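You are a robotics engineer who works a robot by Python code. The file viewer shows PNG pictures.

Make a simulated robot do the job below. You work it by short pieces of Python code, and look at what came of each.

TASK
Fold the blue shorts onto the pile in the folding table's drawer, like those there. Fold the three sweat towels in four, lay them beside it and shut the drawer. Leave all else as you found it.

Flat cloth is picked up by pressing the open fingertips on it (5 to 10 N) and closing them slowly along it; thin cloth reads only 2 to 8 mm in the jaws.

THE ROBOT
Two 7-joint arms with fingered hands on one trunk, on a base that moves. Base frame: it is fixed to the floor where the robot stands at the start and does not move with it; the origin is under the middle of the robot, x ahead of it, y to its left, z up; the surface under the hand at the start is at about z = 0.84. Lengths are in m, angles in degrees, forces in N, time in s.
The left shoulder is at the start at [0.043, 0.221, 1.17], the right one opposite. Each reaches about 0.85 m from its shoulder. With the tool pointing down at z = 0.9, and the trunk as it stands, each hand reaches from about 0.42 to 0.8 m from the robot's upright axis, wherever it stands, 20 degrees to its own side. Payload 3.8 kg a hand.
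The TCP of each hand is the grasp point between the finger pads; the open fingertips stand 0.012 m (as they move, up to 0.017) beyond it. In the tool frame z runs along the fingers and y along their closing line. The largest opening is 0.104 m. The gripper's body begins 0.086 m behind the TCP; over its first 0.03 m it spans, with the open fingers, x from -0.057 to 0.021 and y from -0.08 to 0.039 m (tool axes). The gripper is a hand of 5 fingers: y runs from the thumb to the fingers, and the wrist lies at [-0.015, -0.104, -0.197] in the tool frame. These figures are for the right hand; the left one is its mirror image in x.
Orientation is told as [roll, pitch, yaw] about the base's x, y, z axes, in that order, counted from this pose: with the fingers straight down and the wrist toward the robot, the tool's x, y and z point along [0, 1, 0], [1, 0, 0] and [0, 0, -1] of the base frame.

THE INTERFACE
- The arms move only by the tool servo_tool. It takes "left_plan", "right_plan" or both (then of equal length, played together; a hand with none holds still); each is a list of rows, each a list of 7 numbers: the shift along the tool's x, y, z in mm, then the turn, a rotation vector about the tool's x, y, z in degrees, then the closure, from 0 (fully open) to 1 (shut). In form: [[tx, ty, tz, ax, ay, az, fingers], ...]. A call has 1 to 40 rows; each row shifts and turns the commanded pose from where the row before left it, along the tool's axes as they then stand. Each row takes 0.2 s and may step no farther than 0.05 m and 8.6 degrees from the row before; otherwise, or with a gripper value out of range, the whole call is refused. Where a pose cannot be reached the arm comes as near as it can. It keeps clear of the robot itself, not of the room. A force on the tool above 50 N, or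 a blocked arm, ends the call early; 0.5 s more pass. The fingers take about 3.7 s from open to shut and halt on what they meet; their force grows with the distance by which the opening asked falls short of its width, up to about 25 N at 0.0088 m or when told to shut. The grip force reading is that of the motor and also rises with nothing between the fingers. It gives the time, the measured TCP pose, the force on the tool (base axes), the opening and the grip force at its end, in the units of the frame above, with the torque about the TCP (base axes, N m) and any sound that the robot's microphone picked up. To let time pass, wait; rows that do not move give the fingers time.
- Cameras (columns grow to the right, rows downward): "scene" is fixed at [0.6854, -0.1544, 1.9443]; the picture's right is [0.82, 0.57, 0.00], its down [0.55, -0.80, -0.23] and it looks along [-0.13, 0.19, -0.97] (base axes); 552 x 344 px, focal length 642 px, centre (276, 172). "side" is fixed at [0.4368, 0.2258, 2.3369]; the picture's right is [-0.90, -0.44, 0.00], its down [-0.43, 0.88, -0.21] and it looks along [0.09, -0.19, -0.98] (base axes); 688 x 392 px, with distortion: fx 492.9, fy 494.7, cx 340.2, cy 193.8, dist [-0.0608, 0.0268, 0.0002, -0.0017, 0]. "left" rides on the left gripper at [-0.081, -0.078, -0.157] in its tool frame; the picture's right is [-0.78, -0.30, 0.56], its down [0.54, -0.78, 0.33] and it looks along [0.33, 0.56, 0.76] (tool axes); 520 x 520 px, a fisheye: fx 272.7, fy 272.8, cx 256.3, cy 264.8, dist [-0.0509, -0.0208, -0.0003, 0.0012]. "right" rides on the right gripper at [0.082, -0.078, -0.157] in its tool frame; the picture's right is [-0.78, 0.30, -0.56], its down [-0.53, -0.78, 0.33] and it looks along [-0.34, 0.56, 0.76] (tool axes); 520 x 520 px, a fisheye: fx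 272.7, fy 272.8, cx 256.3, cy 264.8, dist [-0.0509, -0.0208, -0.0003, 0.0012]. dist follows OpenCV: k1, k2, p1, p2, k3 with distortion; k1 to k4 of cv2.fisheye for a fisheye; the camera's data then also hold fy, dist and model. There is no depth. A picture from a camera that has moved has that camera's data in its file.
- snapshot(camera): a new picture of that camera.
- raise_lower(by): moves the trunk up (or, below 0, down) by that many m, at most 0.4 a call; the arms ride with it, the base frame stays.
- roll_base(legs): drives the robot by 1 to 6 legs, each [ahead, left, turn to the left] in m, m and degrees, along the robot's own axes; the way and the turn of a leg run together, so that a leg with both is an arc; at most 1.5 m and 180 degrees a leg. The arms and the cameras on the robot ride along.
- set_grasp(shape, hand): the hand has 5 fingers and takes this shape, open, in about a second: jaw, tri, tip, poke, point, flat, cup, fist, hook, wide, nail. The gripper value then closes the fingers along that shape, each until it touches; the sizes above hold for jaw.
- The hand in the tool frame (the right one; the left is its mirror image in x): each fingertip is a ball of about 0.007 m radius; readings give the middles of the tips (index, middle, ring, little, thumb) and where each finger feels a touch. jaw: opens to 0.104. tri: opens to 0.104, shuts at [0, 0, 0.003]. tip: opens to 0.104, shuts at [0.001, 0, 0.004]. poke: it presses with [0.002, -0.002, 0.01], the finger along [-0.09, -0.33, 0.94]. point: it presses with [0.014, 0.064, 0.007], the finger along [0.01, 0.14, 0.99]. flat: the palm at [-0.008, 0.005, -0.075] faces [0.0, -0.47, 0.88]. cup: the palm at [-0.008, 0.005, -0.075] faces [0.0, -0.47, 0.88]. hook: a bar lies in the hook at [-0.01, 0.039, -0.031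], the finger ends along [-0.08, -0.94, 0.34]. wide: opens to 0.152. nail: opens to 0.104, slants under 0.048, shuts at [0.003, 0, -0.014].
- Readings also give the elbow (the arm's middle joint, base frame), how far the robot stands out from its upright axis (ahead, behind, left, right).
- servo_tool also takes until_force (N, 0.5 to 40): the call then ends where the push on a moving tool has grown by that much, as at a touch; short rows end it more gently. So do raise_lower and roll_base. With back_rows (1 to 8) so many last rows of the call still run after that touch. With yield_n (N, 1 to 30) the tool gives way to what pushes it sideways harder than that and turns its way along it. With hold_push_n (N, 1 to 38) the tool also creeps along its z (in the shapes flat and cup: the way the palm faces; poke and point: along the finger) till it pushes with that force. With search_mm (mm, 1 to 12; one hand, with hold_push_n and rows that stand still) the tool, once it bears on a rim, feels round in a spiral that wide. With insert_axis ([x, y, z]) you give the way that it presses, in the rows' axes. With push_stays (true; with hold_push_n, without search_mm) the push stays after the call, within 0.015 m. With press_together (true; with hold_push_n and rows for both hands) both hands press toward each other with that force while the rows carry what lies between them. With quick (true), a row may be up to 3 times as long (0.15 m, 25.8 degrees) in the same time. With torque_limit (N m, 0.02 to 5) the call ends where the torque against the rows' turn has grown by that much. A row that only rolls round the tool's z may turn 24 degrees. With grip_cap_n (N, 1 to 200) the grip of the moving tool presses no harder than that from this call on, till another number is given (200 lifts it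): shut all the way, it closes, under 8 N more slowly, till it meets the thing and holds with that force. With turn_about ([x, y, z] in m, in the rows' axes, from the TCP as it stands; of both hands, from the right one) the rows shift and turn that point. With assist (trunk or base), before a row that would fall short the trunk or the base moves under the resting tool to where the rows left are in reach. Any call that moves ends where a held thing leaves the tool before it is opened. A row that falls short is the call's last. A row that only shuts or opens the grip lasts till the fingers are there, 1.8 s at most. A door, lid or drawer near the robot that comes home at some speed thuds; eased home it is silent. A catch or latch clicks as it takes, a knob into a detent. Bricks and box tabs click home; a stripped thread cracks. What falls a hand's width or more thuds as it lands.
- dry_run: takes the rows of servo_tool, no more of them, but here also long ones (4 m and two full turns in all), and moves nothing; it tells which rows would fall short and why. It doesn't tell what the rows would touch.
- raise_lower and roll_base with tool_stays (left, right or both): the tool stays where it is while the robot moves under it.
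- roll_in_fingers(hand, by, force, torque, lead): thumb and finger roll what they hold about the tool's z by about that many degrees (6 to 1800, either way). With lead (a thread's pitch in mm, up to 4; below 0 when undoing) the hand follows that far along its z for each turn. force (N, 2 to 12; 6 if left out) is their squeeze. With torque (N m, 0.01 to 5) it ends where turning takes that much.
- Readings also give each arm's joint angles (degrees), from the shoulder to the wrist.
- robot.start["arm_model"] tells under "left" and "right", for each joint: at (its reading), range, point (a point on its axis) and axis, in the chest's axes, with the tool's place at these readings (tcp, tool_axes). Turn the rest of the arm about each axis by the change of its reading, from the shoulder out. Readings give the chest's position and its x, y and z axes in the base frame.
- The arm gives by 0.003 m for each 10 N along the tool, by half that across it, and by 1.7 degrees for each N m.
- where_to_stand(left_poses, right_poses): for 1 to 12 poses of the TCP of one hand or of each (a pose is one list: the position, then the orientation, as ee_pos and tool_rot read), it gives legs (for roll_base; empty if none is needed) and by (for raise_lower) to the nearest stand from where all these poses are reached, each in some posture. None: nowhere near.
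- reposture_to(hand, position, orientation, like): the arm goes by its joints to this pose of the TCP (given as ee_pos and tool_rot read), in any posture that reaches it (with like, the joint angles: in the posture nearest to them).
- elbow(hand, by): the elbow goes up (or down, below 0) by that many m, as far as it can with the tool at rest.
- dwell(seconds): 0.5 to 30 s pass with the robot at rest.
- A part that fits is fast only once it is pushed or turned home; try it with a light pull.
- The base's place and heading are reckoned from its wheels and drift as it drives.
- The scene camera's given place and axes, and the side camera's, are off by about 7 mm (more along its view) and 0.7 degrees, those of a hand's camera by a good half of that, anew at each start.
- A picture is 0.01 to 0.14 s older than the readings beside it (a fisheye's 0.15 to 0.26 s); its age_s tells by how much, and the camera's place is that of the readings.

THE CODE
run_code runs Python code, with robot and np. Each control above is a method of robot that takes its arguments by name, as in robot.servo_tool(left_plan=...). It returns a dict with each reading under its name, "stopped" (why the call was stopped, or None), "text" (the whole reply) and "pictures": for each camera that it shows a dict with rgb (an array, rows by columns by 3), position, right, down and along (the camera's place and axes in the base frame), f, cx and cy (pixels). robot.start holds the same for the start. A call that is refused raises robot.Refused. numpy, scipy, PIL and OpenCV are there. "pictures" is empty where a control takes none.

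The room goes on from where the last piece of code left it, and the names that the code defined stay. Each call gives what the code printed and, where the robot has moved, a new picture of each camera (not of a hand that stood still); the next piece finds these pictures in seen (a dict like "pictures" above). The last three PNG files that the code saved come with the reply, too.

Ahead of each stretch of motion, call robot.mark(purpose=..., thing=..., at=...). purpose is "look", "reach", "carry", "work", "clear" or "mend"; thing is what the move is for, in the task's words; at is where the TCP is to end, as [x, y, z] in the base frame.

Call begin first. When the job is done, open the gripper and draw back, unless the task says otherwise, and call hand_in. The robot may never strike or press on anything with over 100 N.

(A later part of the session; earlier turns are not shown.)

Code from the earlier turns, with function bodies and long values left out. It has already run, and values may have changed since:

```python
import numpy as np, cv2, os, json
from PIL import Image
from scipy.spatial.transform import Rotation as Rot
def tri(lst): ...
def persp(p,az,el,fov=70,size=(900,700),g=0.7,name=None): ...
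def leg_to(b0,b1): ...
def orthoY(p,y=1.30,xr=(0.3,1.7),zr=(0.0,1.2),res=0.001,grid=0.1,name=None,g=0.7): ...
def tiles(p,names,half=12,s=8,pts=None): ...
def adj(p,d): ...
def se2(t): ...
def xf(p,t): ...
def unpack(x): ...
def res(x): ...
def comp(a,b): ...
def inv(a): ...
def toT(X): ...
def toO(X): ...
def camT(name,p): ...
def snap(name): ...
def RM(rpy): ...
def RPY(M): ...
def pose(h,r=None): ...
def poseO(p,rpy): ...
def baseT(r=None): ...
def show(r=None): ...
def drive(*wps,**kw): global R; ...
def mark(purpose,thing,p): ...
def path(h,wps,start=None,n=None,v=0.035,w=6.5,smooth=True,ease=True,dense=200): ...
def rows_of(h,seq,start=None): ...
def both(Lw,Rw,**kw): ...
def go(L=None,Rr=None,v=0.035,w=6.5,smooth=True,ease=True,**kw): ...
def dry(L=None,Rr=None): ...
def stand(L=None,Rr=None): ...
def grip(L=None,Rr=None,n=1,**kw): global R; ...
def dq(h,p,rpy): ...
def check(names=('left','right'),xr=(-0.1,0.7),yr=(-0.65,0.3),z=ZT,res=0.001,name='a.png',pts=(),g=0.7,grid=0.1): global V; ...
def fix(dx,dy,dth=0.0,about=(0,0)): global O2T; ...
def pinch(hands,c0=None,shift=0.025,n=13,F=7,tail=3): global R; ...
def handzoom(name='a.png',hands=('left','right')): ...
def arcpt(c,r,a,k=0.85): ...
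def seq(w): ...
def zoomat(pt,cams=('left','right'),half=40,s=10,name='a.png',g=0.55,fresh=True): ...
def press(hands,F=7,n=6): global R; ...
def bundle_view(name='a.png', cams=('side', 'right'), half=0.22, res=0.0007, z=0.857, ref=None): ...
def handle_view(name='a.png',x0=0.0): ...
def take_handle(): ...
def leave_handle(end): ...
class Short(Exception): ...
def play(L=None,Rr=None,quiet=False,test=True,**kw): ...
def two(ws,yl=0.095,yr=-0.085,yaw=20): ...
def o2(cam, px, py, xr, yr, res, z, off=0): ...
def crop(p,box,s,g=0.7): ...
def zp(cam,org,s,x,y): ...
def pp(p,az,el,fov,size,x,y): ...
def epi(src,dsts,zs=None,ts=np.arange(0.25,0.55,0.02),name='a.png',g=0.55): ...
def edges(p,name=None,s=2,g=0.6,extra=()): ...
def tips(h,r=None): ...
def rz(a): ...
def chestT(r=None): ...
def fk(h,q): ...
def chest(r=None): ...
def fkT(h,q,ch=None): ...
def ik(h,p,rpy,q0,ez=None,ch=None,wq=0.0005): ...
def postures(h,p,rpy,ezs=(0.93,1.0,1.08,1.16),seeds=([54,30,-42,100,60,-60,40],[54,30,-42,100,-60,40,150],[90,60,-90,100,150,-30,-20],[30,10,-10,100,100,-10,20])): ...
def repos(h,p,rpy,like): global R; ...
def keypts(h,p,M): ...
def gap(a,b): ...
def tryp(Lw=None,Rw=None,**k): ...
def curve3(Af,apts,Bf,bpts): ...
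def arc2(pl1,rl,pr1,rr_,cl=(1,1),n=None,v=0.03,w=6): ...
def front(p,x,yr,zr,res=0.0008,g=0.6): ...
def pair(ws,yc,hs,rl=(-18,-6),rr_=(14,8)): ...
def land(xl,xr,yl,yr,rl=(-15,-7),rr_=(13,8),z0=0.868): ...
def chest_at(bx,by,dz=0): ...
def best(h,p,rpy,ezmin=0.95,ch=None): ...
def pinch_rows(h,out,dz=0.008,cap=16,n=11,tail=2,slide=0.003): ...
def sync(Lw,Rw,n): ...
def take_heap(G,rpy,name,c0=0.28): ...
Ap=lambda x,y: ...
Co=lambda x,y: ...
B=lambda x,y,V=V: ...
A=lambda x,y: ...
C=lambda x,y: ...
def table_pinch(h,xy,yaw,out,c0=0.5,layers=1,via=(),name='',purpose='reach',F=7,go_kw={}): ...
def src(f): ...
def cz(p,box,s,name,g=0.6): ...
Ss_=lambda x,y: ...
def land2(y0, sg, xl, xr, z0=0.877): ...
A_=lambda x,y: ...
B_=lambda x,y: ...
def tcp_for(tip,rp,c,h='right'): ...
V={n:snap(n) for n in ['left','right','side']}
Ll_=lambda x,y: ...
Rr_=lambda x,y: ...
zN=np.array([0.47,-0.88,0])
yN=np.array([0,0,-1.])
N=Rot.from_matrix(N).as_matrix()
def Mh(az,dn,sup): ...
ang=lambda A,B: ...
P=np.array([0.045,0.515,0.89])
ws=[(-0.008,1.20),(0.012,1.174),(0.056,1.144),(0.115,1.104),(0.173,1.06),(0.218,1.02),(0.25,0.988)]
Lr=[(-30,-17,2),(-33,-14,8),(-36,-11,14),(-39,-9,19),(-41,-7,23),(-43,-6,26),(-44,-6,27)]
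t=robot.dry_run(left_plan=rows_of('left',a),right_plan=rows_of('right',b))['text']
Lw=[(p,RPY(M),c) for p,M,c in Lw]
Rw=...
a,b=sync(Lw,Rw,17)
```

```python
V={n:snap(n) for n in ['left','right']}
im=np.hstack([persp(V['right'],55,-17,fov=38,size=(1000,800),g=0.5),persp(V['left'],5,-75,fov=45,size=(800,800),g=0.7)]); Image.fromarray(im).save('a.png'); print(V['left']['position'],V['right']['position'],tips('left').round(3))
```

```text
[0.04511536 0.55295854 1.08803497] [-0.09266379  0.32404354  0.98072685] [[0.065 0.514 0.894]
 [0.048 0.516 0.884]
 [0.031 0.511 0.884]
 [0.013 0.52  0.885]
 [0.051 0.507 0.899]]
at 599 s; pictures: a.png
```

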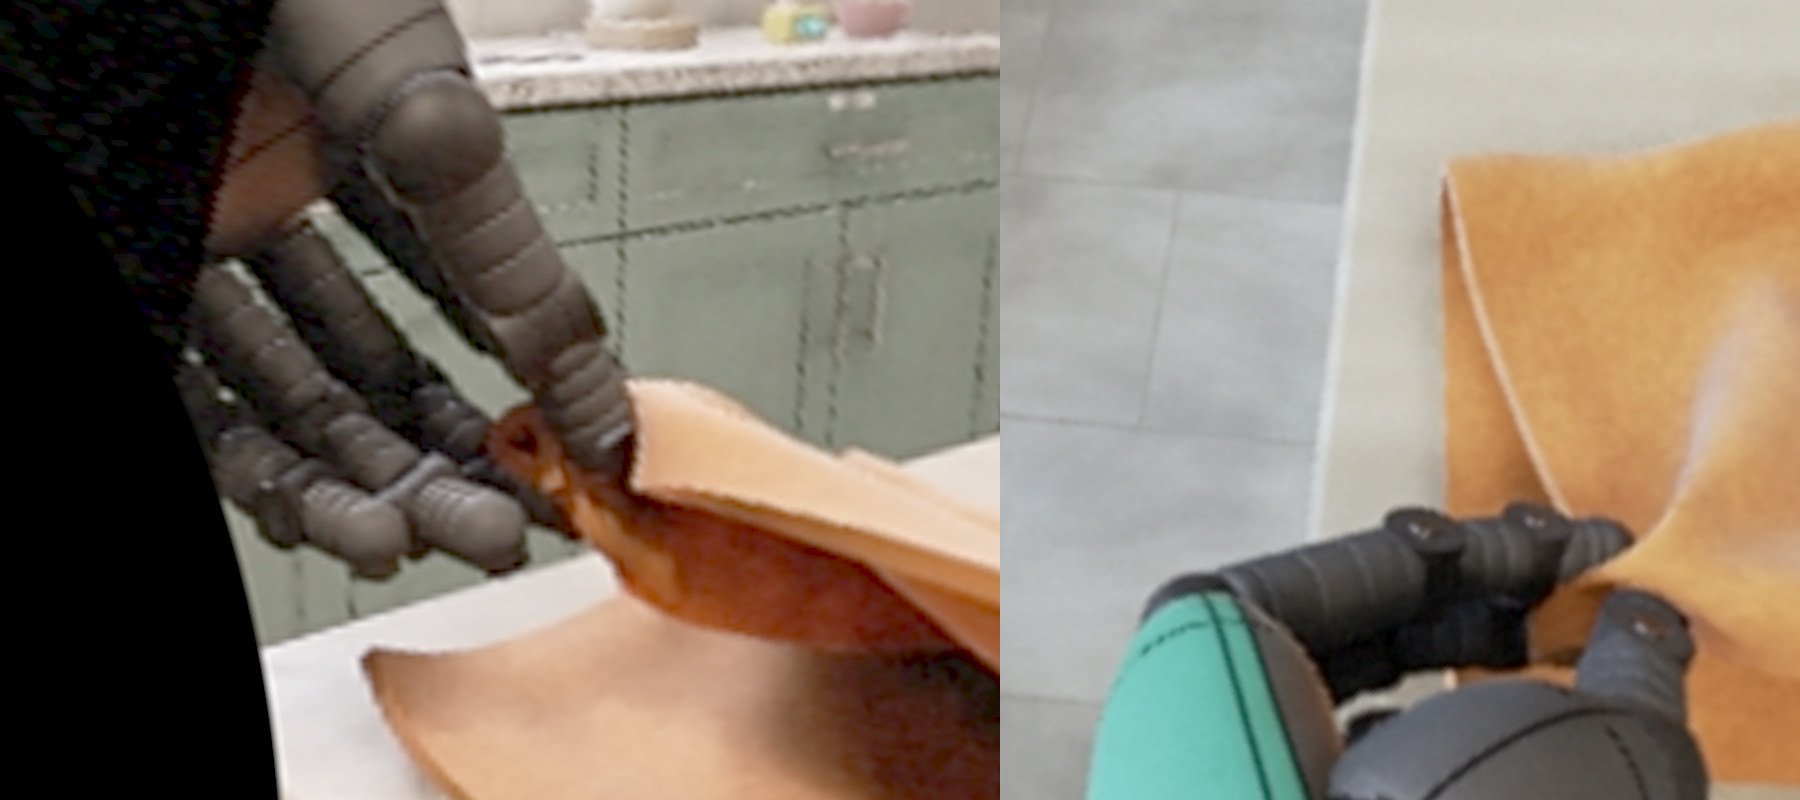

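```python
_,b=land(0.044,0.066,0.515,0.306,rr_=(13,10))
Wl=[(0.055,0.513,0.889,50,1),(0.055,0.515,0.883,50,1),(0.055,0.516,0.882,49,0.95),(0.054,0.517,0.883,48,0.89),(0.053,0.519,0.885,46,0.83),(0.052,0.523,0.887,44,0.77),(0.05,0.53,0.889,42,0.72),(0.046,0.541,0.892,39,0.67),(0.042,0.554,0.896,36,0.62),(0.038,0.568,0.904,32,0.57),(0.036,0.579,0.918,27,0.55),(0.037,0.586,0.937,21,0.53),(0.04,0.589,0.957,15,0.53)]
a=[(np.array(w[:3]),Mh(-60,42+max(0,i-7)*2,w[3]),w[4]) for i,w in enumerate(Wl)]
mark('clear','orange sweat towel',b[-1][0]); play(a,b)
check(('left','right'),xr=(-0.05,0.3),yr=(0.22,0.62),z=0.850,res=0.00045,grid=0.05)
zoomat((0.05,0.5,0.855),cams=(V['left'],V['right']),half=55,s=8,name='b.png')
```

```text
L [0.0397, 0.5898, 0.9564] [-37.0, 9.0, 42.4] F [0.2, -0.1, -0.1] w 0.0467 g 0.1 q [99, 68, -101, 125, 45, -61, 128] el [-0.31, 0.89, 1.17]
R [0.0541, 0.2345, 0.9397] [13.1, -14.1, 9.8] F [-0.2, -0.0, 0.1] w 0.0585 g 0.0 q [54, 64, -54, 118, 47, -48, 49] el [-0.33, -0.07, 1.08]
t 601.7 base [-0.486, 0.405, 0.05] chest [-0.485, 0.405, 1.172] trunk [-0.244, 0.212] STOP None
  >> left joints allow a turn about the tool's z of: [360.0, -120.0] | right joints allow a turn about the tool's z of: [140.0, -200.0]
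at 602 s; pictures: scene, right, left, side, a.png, b.png
```

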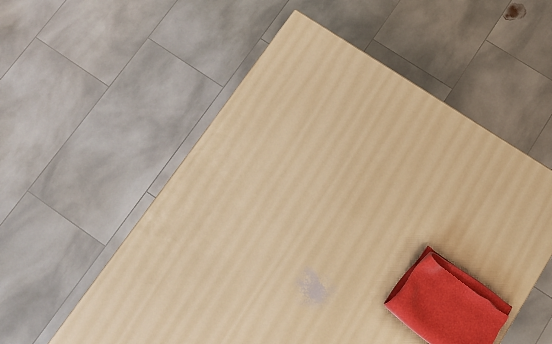

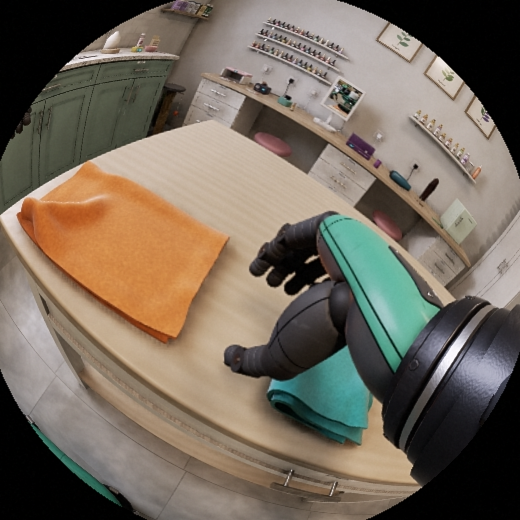

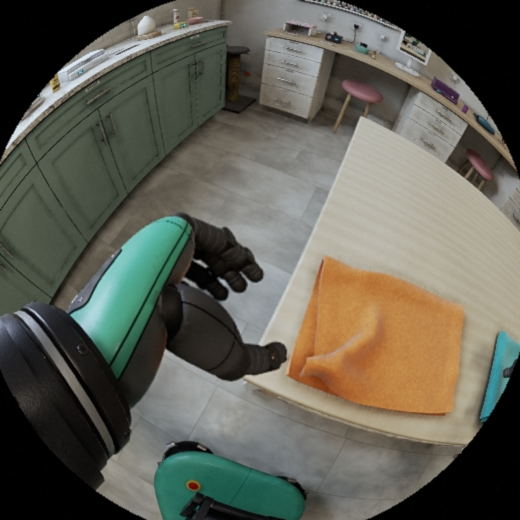

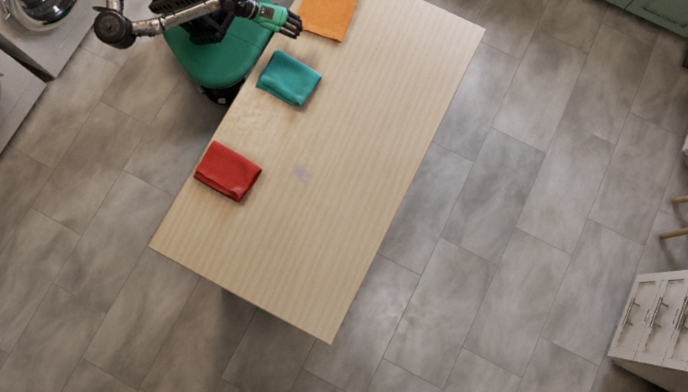

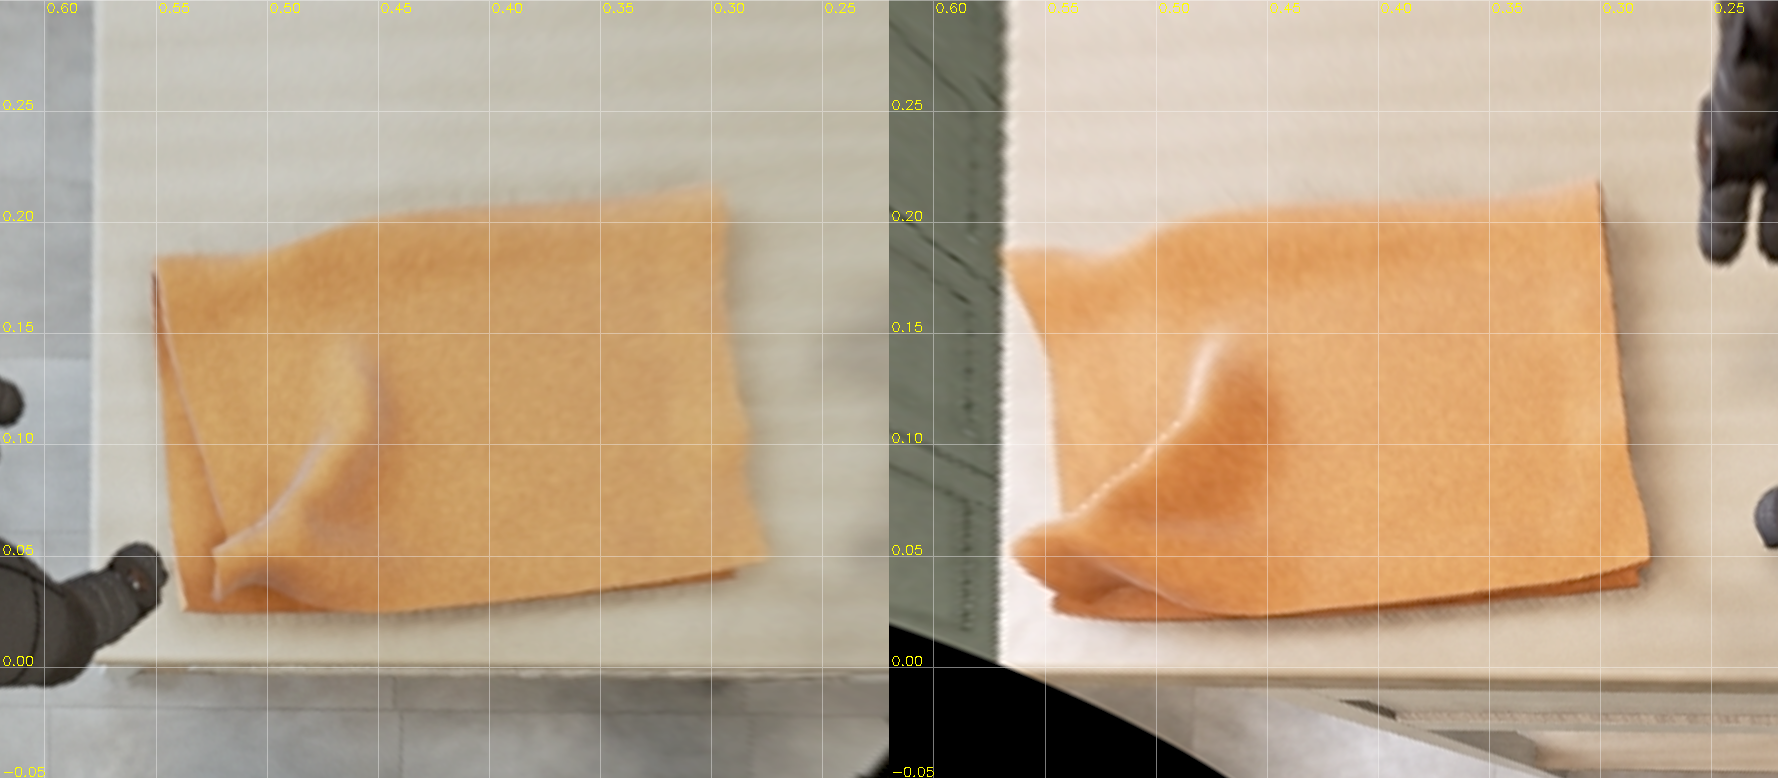

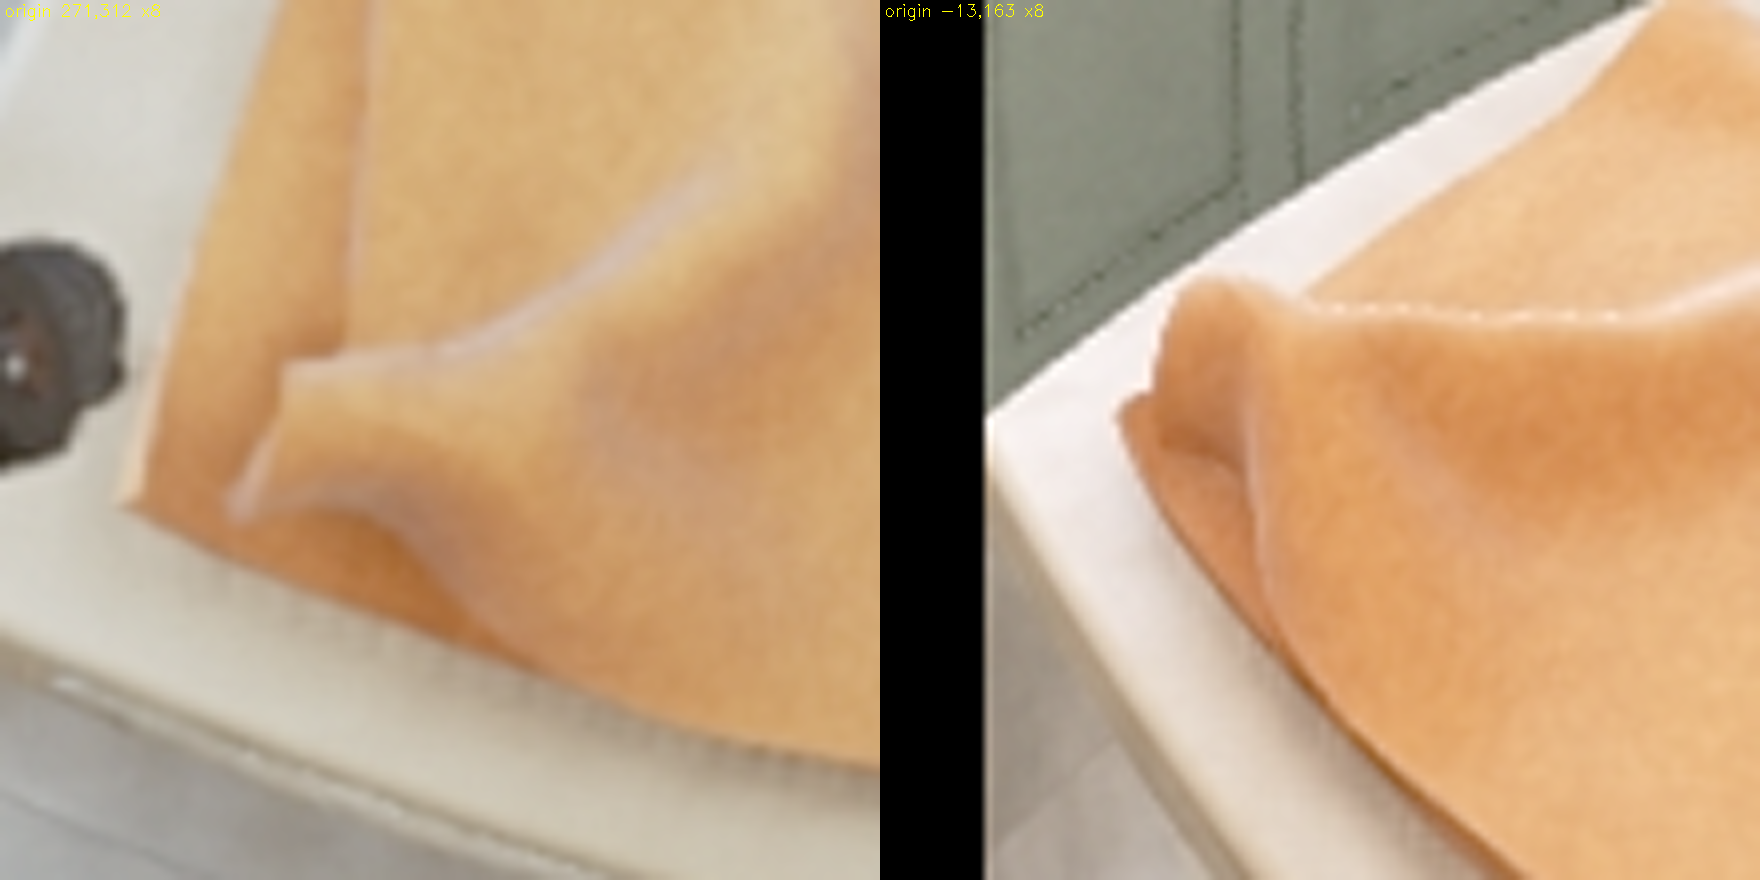

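```python
mark('reach','orange sweat towel',(0.1,0.553,0.9))
drive((-0.372,0.43,0))
pl,_=pose('left'); pr,_=pose('right')
Lw=[((0.145,0.585,0.96),(-18,6,-25),0.45),((0.103,0.553,0.905),(0,6,-88),0.35)]
Rw=[((0.14,0.31,0.95),(7,-10,48),0.48),((0.095,0.385,0.905),(0,-8,88),0.53)]
a,b=sync(Lw,Rw,24); print(gap(a,b))
t=robot.dry_run(left_plan=rows_of('left',a),right_plan=rows_of('right',b))['text']; print(t[:400])
if 'short' not in t:
    play(a,b)
    check(('left','right'),xr=(-0.05,0.3),yr=(0.22,0.62),z=0.850,res=0.00045,grid=0.05)
```

```text
L [0.1579, 0.6123, 0.9557] [-37.0, 9.2, 42.3] F [0.3, 0.0, 0.1] w 0.0467 g 0.1 q [99, 68, -101, 125, 45, -61, 128] el [-0.19, 0.91, 1.17]
R [0.1725, 0.2587, 0.9392] [13.1, -14.0, 9.7] F [-0.3, 0.2, -0.1] w 0.0589 g 0.0 q [54, 64, -54, 118, 47, -48, 49] el [-0.21, -0.04, 1.08]
t 603.6 base [-0.373, 0.433, -0.25] chest [-0.366, 0.43, 1.172] trunk [-0.244, 0.212] STOP None
([0.33, 0.33, 0.33, 0.33, 0.33, 0.32, 0.32, 0.31, 0.3, 0.29, 0.28, 0.27, 0.26, 0.24, 0.22, 0.21, 0.19, 0.18, 0.16, 0.15, 0.14, 0.13, 0.12, 0.11], [0.35, 0.35, 0.34, 0.34, 0.33, 0.32, 0.32, 0.31, 0.3, 0.29, 0.28, 0.28, 0.27, 0.26, 0.25, 0.24, 0.23, 0.22, 0.21, 0.2, 0.19, 0.18, 0.17, 0.17])
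every row is in reach
left fingertips at the last pose, as now bent (base frame): [[0.883, -0.747, 0.898], [0.866, -0.747, 0.898], [0.849, -0.747, 0.901], [0.834, -0.744, 0.914], [0.876, -0.811, 0.906]]
right fingertips at the last pose, as now bent (base frame): [[0.896, -0.649, 0.907], [0.879, -0.648, 0.907], [0.863, -0.646, 0.91], [0.847, -0.646, 0.924], [0.896, -0.574, 0.897]]
L [0.1027, 0.5523, 0.9059] [0.0, 6.0, -88.0] F [0.2, -0.4, 0.2] w 0.0692 g 0.1 q [94, 52, -95, 100, 109, -60, -47] el [-0.12, 0.86, 1.16]
R [0.0941, 0.3848, 0.9051] [0.0, -7.8, 88.0] F [0.0, -0.1, 0.1] w 0.0502 g 0.1 q [63, 43, -60, 100, 96, -64, -44] el [-0.13, 0.03, 1.05]
t 609.0 base [-0.374, 0.433, -0.25] chest [-0.367, 0.43, 1.172] trunk [-0.244, 0.212] STOP None
  >> left joints allow a turn about the tool's z of: [140.0, -190.0] | right joints allow a turn about the tool's z of: [190.0, -140.0]
at 609 s; pictures: scene, right, left, side, a.png
```

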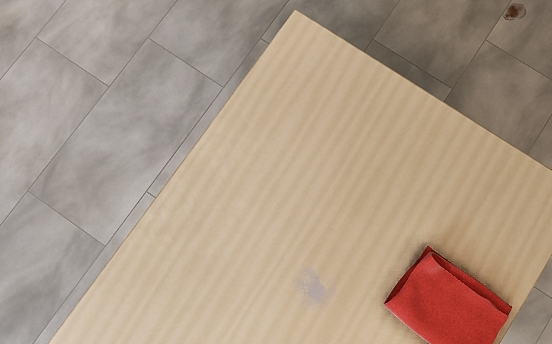

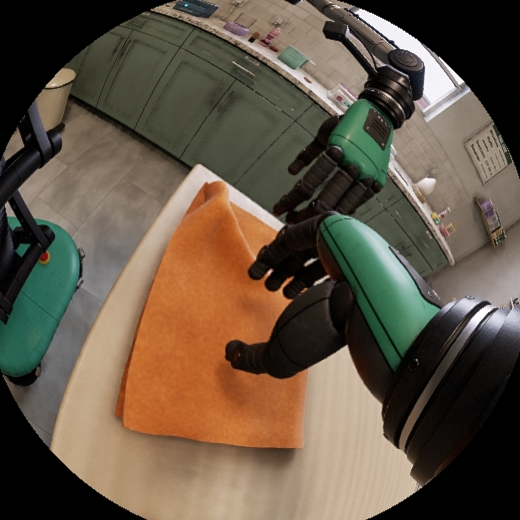

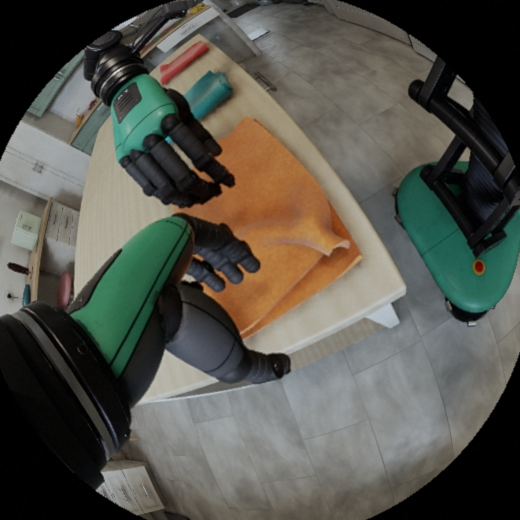

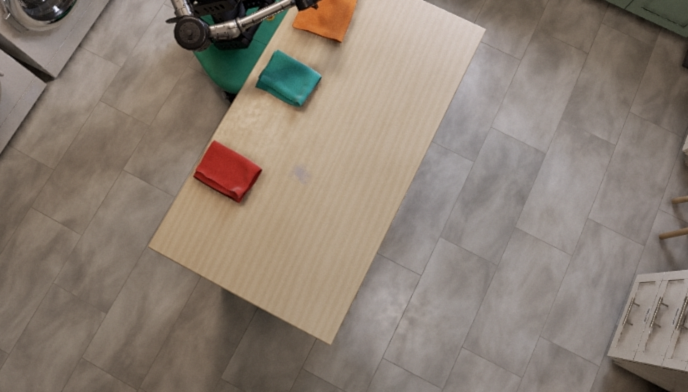

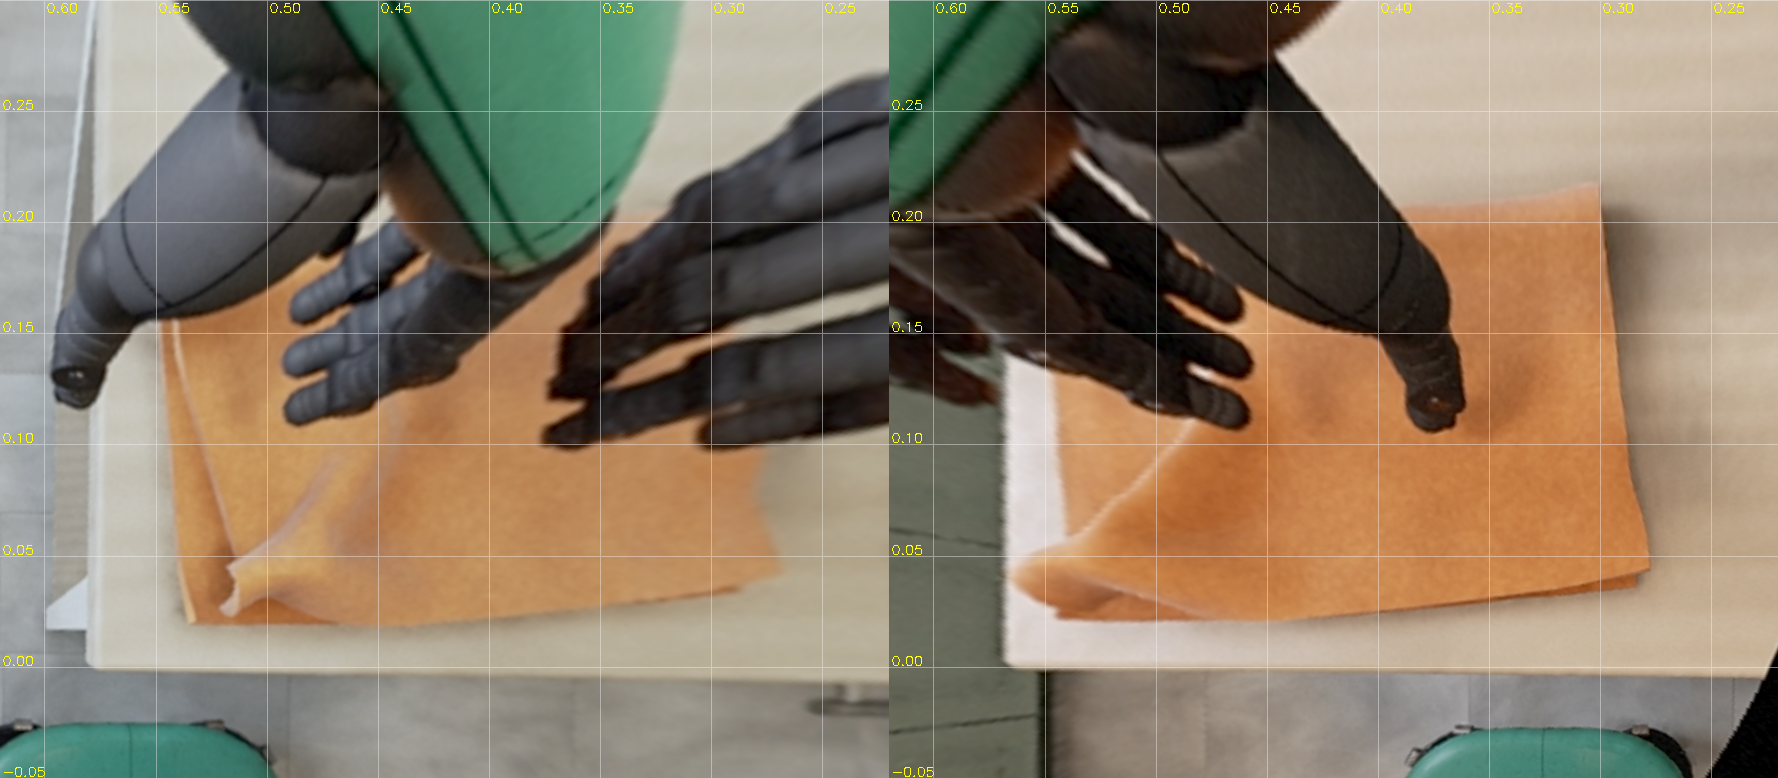

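```python
mark('work','orange sweat towel',(0.084,0.571,0.865))
go([((0.088,0.549,0.8675),(0,6,-88),0.35)],[((0.094,0.395,0.870),(0,-8,88),0.53)],v=0.016,quiet=True)
press(['left','right'],F=2.5,n=5)
pl,Ml=pose('left'); pr,Mr=pose('right')
a=[(pl+np.array([-0.004,0.022,0])*k/6,Ml,0.35) for k in range(1,7)]; b=[(pr,Mr,0.53)]*6
play(a,b,hold_push_n=2.5,test=False)
check(('left','right'),xr=(-0.05,0.3),yr=(0.22,0.62),z=0.850,res=0.00045,grid=0.05)
```

```text
L [0.0874, 0.55, 0.8632] [-0.0, 5.9, -88.0] F [0.4, -0.3, 1.5] w 0.0692 g 0.0 q [90, 52, -97, 102, 105, -55, -46] el [-0.13, 0.86, 1.14]
R [0.0945, 0.3956, 0.8671] [-0.3, -8.1, 88.0] F [-0.9, -0.1, 1.8] w 0.0498 g 0.1 q [59, 41, -62, 98, 94, -61, -46] el [-0.13, 0.04, 1.03]
t 611.6 base [-0.374, 0.433, -0.25] chest [-0.368, 0.43, 1.172] trunk [-0.244, 0.212] STOP None
  >> left_mean force: [-0.16, 0.24, 0.57] | right_mean force: [0.21, -0.11, 0.9] | left joints allow a turn about the tool's z of: [140.0, -190.0] | right joints allow a turn about the tool's z of: [190.0, -140.0]
L [0.084, 0.5724, 0.863] [0.0, 5.8, -88.0] F [0.1, -1.4, 1.3] w 0.0688 g 0.0 q [89, 56, -96, 103, 106, -56, -49] el [-0.14, 0.88, 1.14]
R [0.0946, 0.3956, 0.8665] [-0.3, -8.1, 88.0] F [-0.4, 0.8, 1.9] w 0.049 g 0.1 q [59, 41, -62, 98, 94, -61, -47] el [-0.13, 0.04, 1.03]
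t 613.3 base [-0.374, 0.433, -0.25] chest [-0.368, 0.43, 1.172] trunk [-0.244, 0.212] STOP None
  >> left joints allow a turn about the tool's z of: [140.0, -190.0] | right joints allow a turn about the tool's z of: [190.0, -140.0]
at 613 s; pictures: scene, right, left, side, a.png
```

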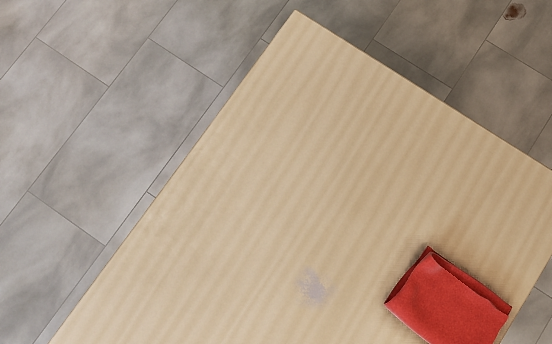

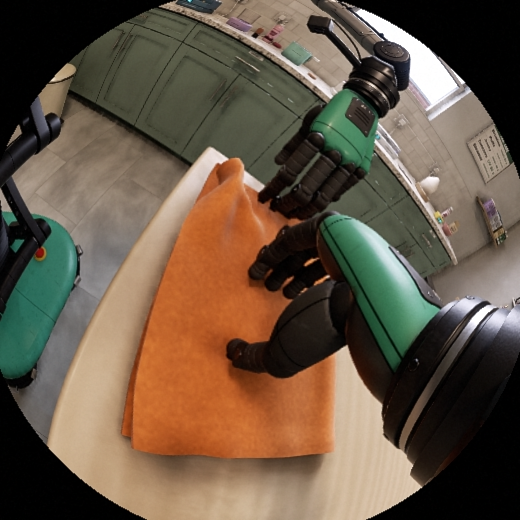

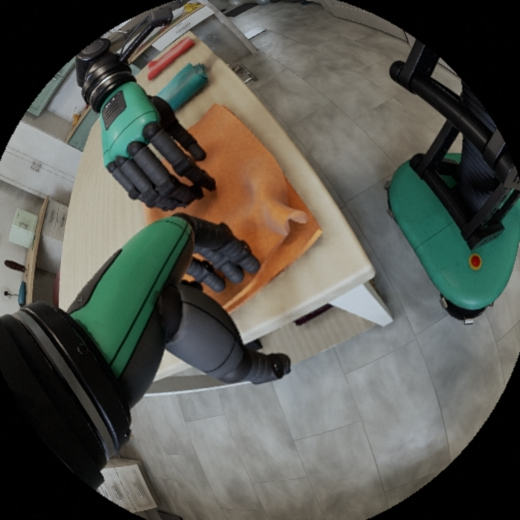

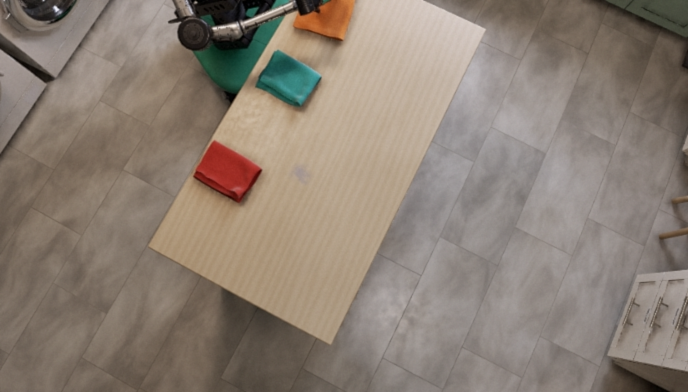

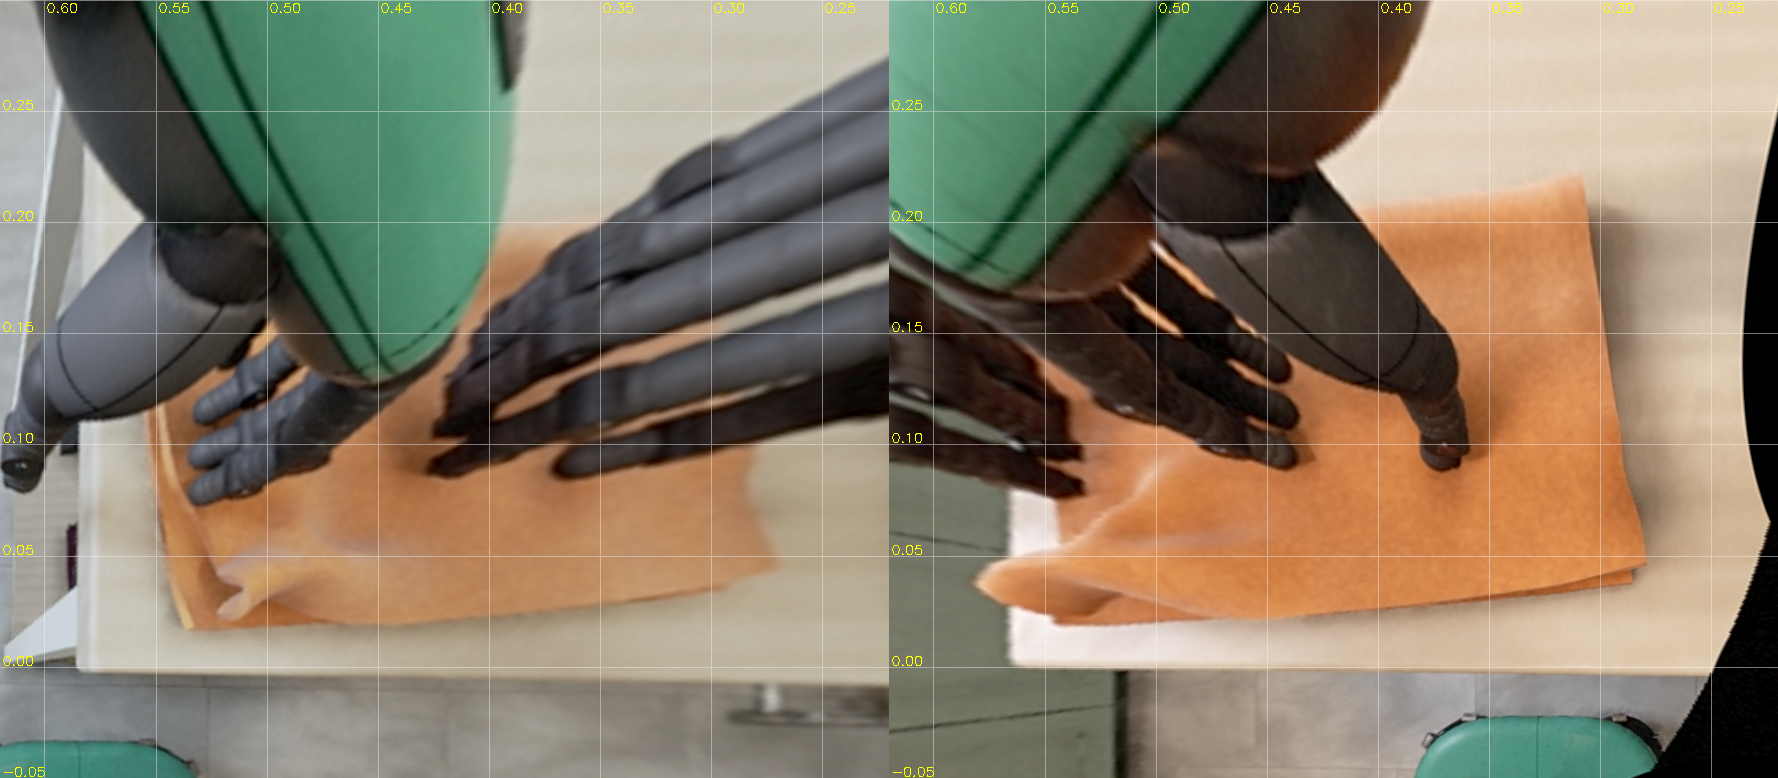

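```python
pl,_=pose('left'); pr,_=pose('right')
Lw=[(pl+[0.004,0,0.025],(0,5,-88),0.37),((0.15,0.548,0.905),(0,-3,-85),0.5),((0.16,0.538,0.895),(0,-6,-84),0.53)]
Rw=[(pr+[0,0.004,0.03],(0,-7,88),0.53),((0.066,0.47,0.915),(0,3,92),0.53),((0.058,0.527,0.903),(0,8,94),0.53)]
a,b=sync(Lw,Rw,11); print(gap(a,b))
mark('reach','orange sweat towel',(0.058,0.527,0.861)); play(a,b)
check(('left','right'),xr=(-0.03,0.27),yr=(0.25,0.65),z=0.848,res=0.00045,grid=0.05)
```

```text
([0.12, 0.12, 0.12, 0.12, 0.1, 0.08, 0.09, 0.1, 0.11, 0.1, 0.09], [0.18, 0.18, 0.18, 0.17, 0.15, 0.13, 0.12, 0.11, 0.11, 0.1, 0.1])
L [0.1606, 0.5375, 0.8946] [-0.1, -5.9, -84.2] F [0.0, -0.2, 0.0] w 0.0494 g 0.0 q [86, 47, -88, 85, 119, -56, -59] el [-0.11, 0.84, 1.13]
R [0.0571, 0.527, 0.9025] [0.3, 7.7, 93.8] F [-0.1, -0.1, 0.2] w 0.0498 g 0.0 q [75, 16, -73, 91, 81, -73, -24] el [-0.06, 0.16, 1.07]
t 616.0 base [-0.374, 0.433, -0.25] chest [-0.367, 0.43, 1.172] trunk [-0.244, 0.212] STOP None
  >> left joints allow a turn about the tool's z of: [120.0, -90.0] | right joints allow a turn about the tool's z of: [170.0, -80.0]
at 616 s; pictures: scene, right, left, side, a.png
```

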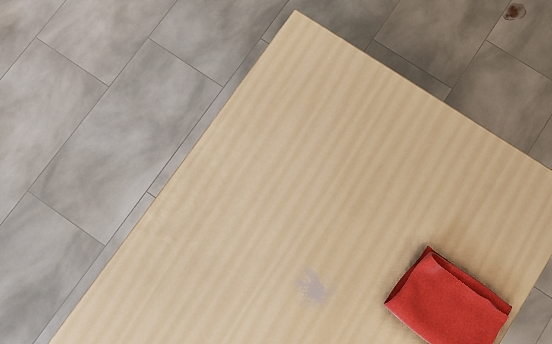

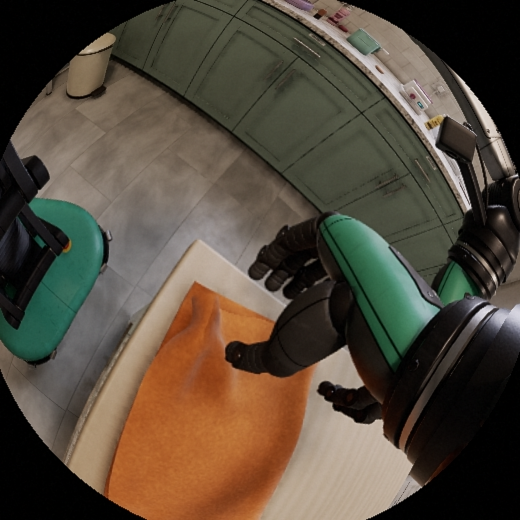

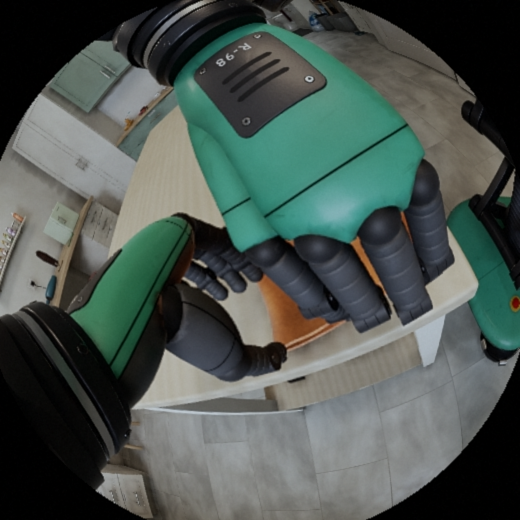

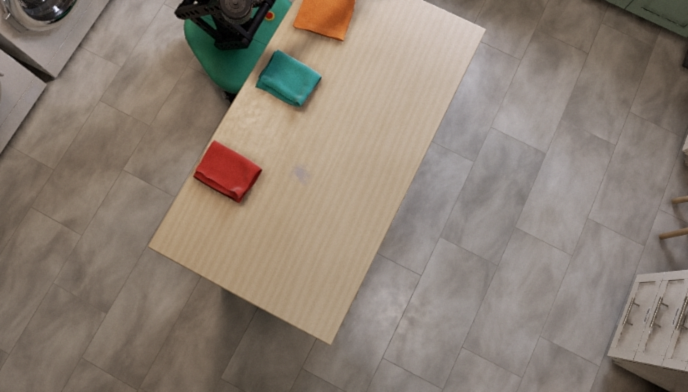

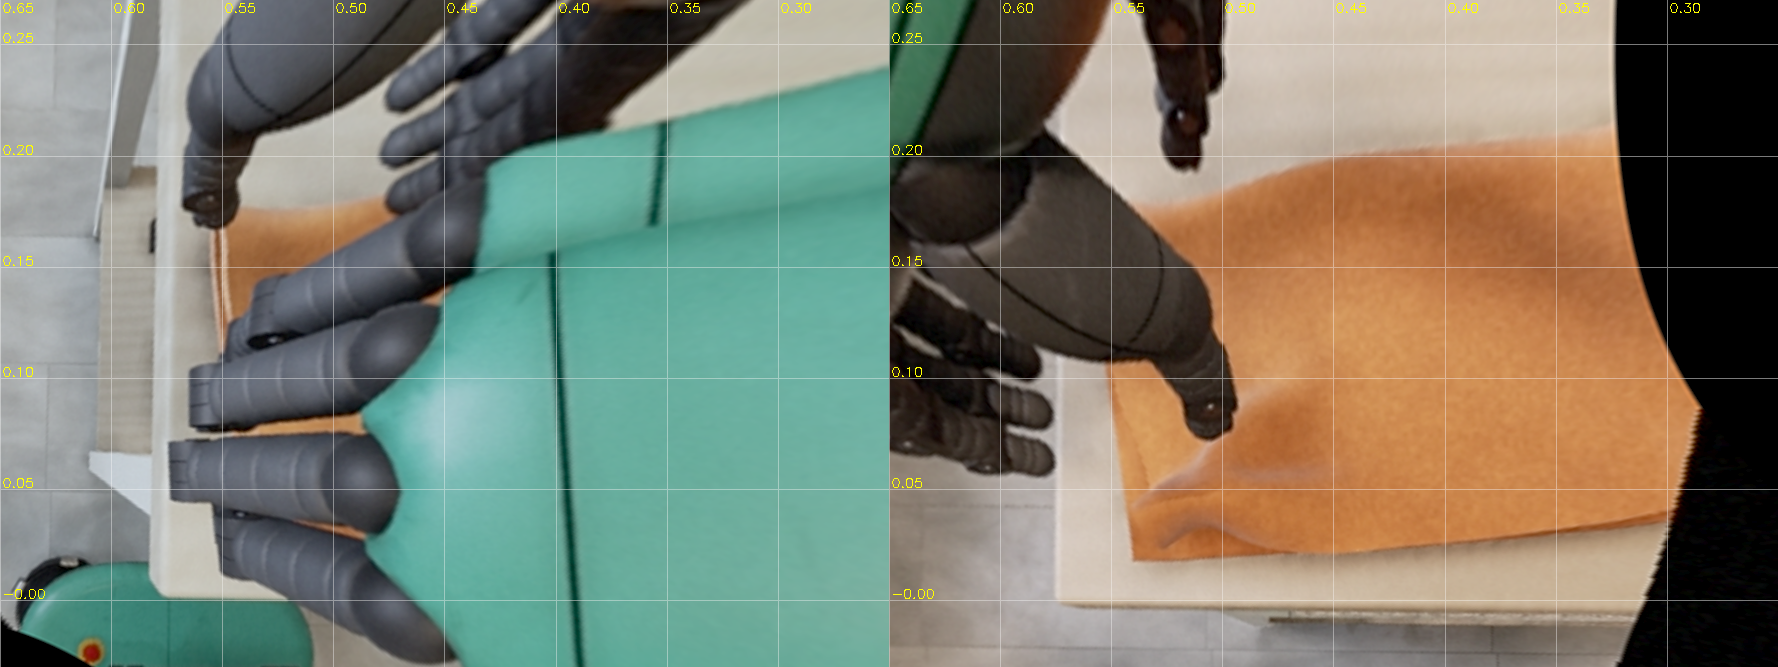

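```python
go([((0.157,0.533,0.861),(0,-6,-84),0.53)],[((0.058,0.525,0.864),(0,8,94),0.53)],v=0.016,quiet=True)
press(['left','right'],F=8,n=4)
a=pinch_rows('left',-1,dz=0.007,cap=12,slide=0.004); b=pinch_rows('right',+1,dz=0.008,cap=16)
play(a,b,hold_push_n=8,test=False)
V={n:snap(n) for n in ['left','right']}; handzoom('a.png')
```

```text
L [0.1559, 0.5325, 0.856] [0.3, -5.7, -84.2] F [-0.4, 0.7, 9.1] w 0.0494 g 0.1 q [81, 45, -88, 84, 117, -52, -61] el [-0.11, 0.84, 1.11]
R [0.058, 0.5253, 0.8607] [-0.1, 7.4, 94.1] F [-0.3, 0.6, 8.2] w 0.0498 g 0.1 q [71, 16, -75, 89, 78, -69, -28] el [-0.07, 0.15, 1.05]
t 618.5 base [-0.374, 0.433, -0.25] chest [-0.369, 0.43, 1.172] trunk [-0.244, 0.212] STOP None
  >> left_mean force: [0.11, -0.11, 4.8] | left_touch: [-, -, -, -, [-0.0028, -0.0368, 0.0111]] | right_mean force: [0.04, -0.5, 4.88] | right_touch: [[0.0101, 0.033, 0.0123], -, -, -, -] | left joints allow a turn about the tool's z of: [120.0, -30.0] | right joints allow a turn about the tool's z of: [170.0, -70.0]
L [0.1569, 0.5148, 0.8541] [0.4, -12.6, -84.2] F [-2.2, 1.5, 8.3] w 0.0068 g 25.0 q [76, 45, -84, 82, 122, -50, -67] el [-0.11, 0.84, 1.09]
R [0.0593, 0.5085, 0.8585] [-0.2, 16.4, 94.1] F [1.9, 2.3, 8.9] w 0.0068 g 24.8 q [74, 14, -78, 88, 76, -76, -25] el [-0.06, 0.17, 1.06]
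t 621.6 base [-0.374, 0.433, -0.25] chest [-0.369, 0.431, 1.172] trunk [-0.244, 0.212] STOP None
  >> left_mean force: [0.8, -1.86, 8.5] | right_mean force: [-0.28, -2.08, 8.63] | right_touch: [[0.0074, 0.0108, 0.0121], -, -, -, -] | left joints allow a turn about the tool's z of: [120.0, -30.0] | right joints allow a turn about the tool's z of: [160.0, -70.0]
at 622 s; pictures: scene, right, left, side, a.png
```

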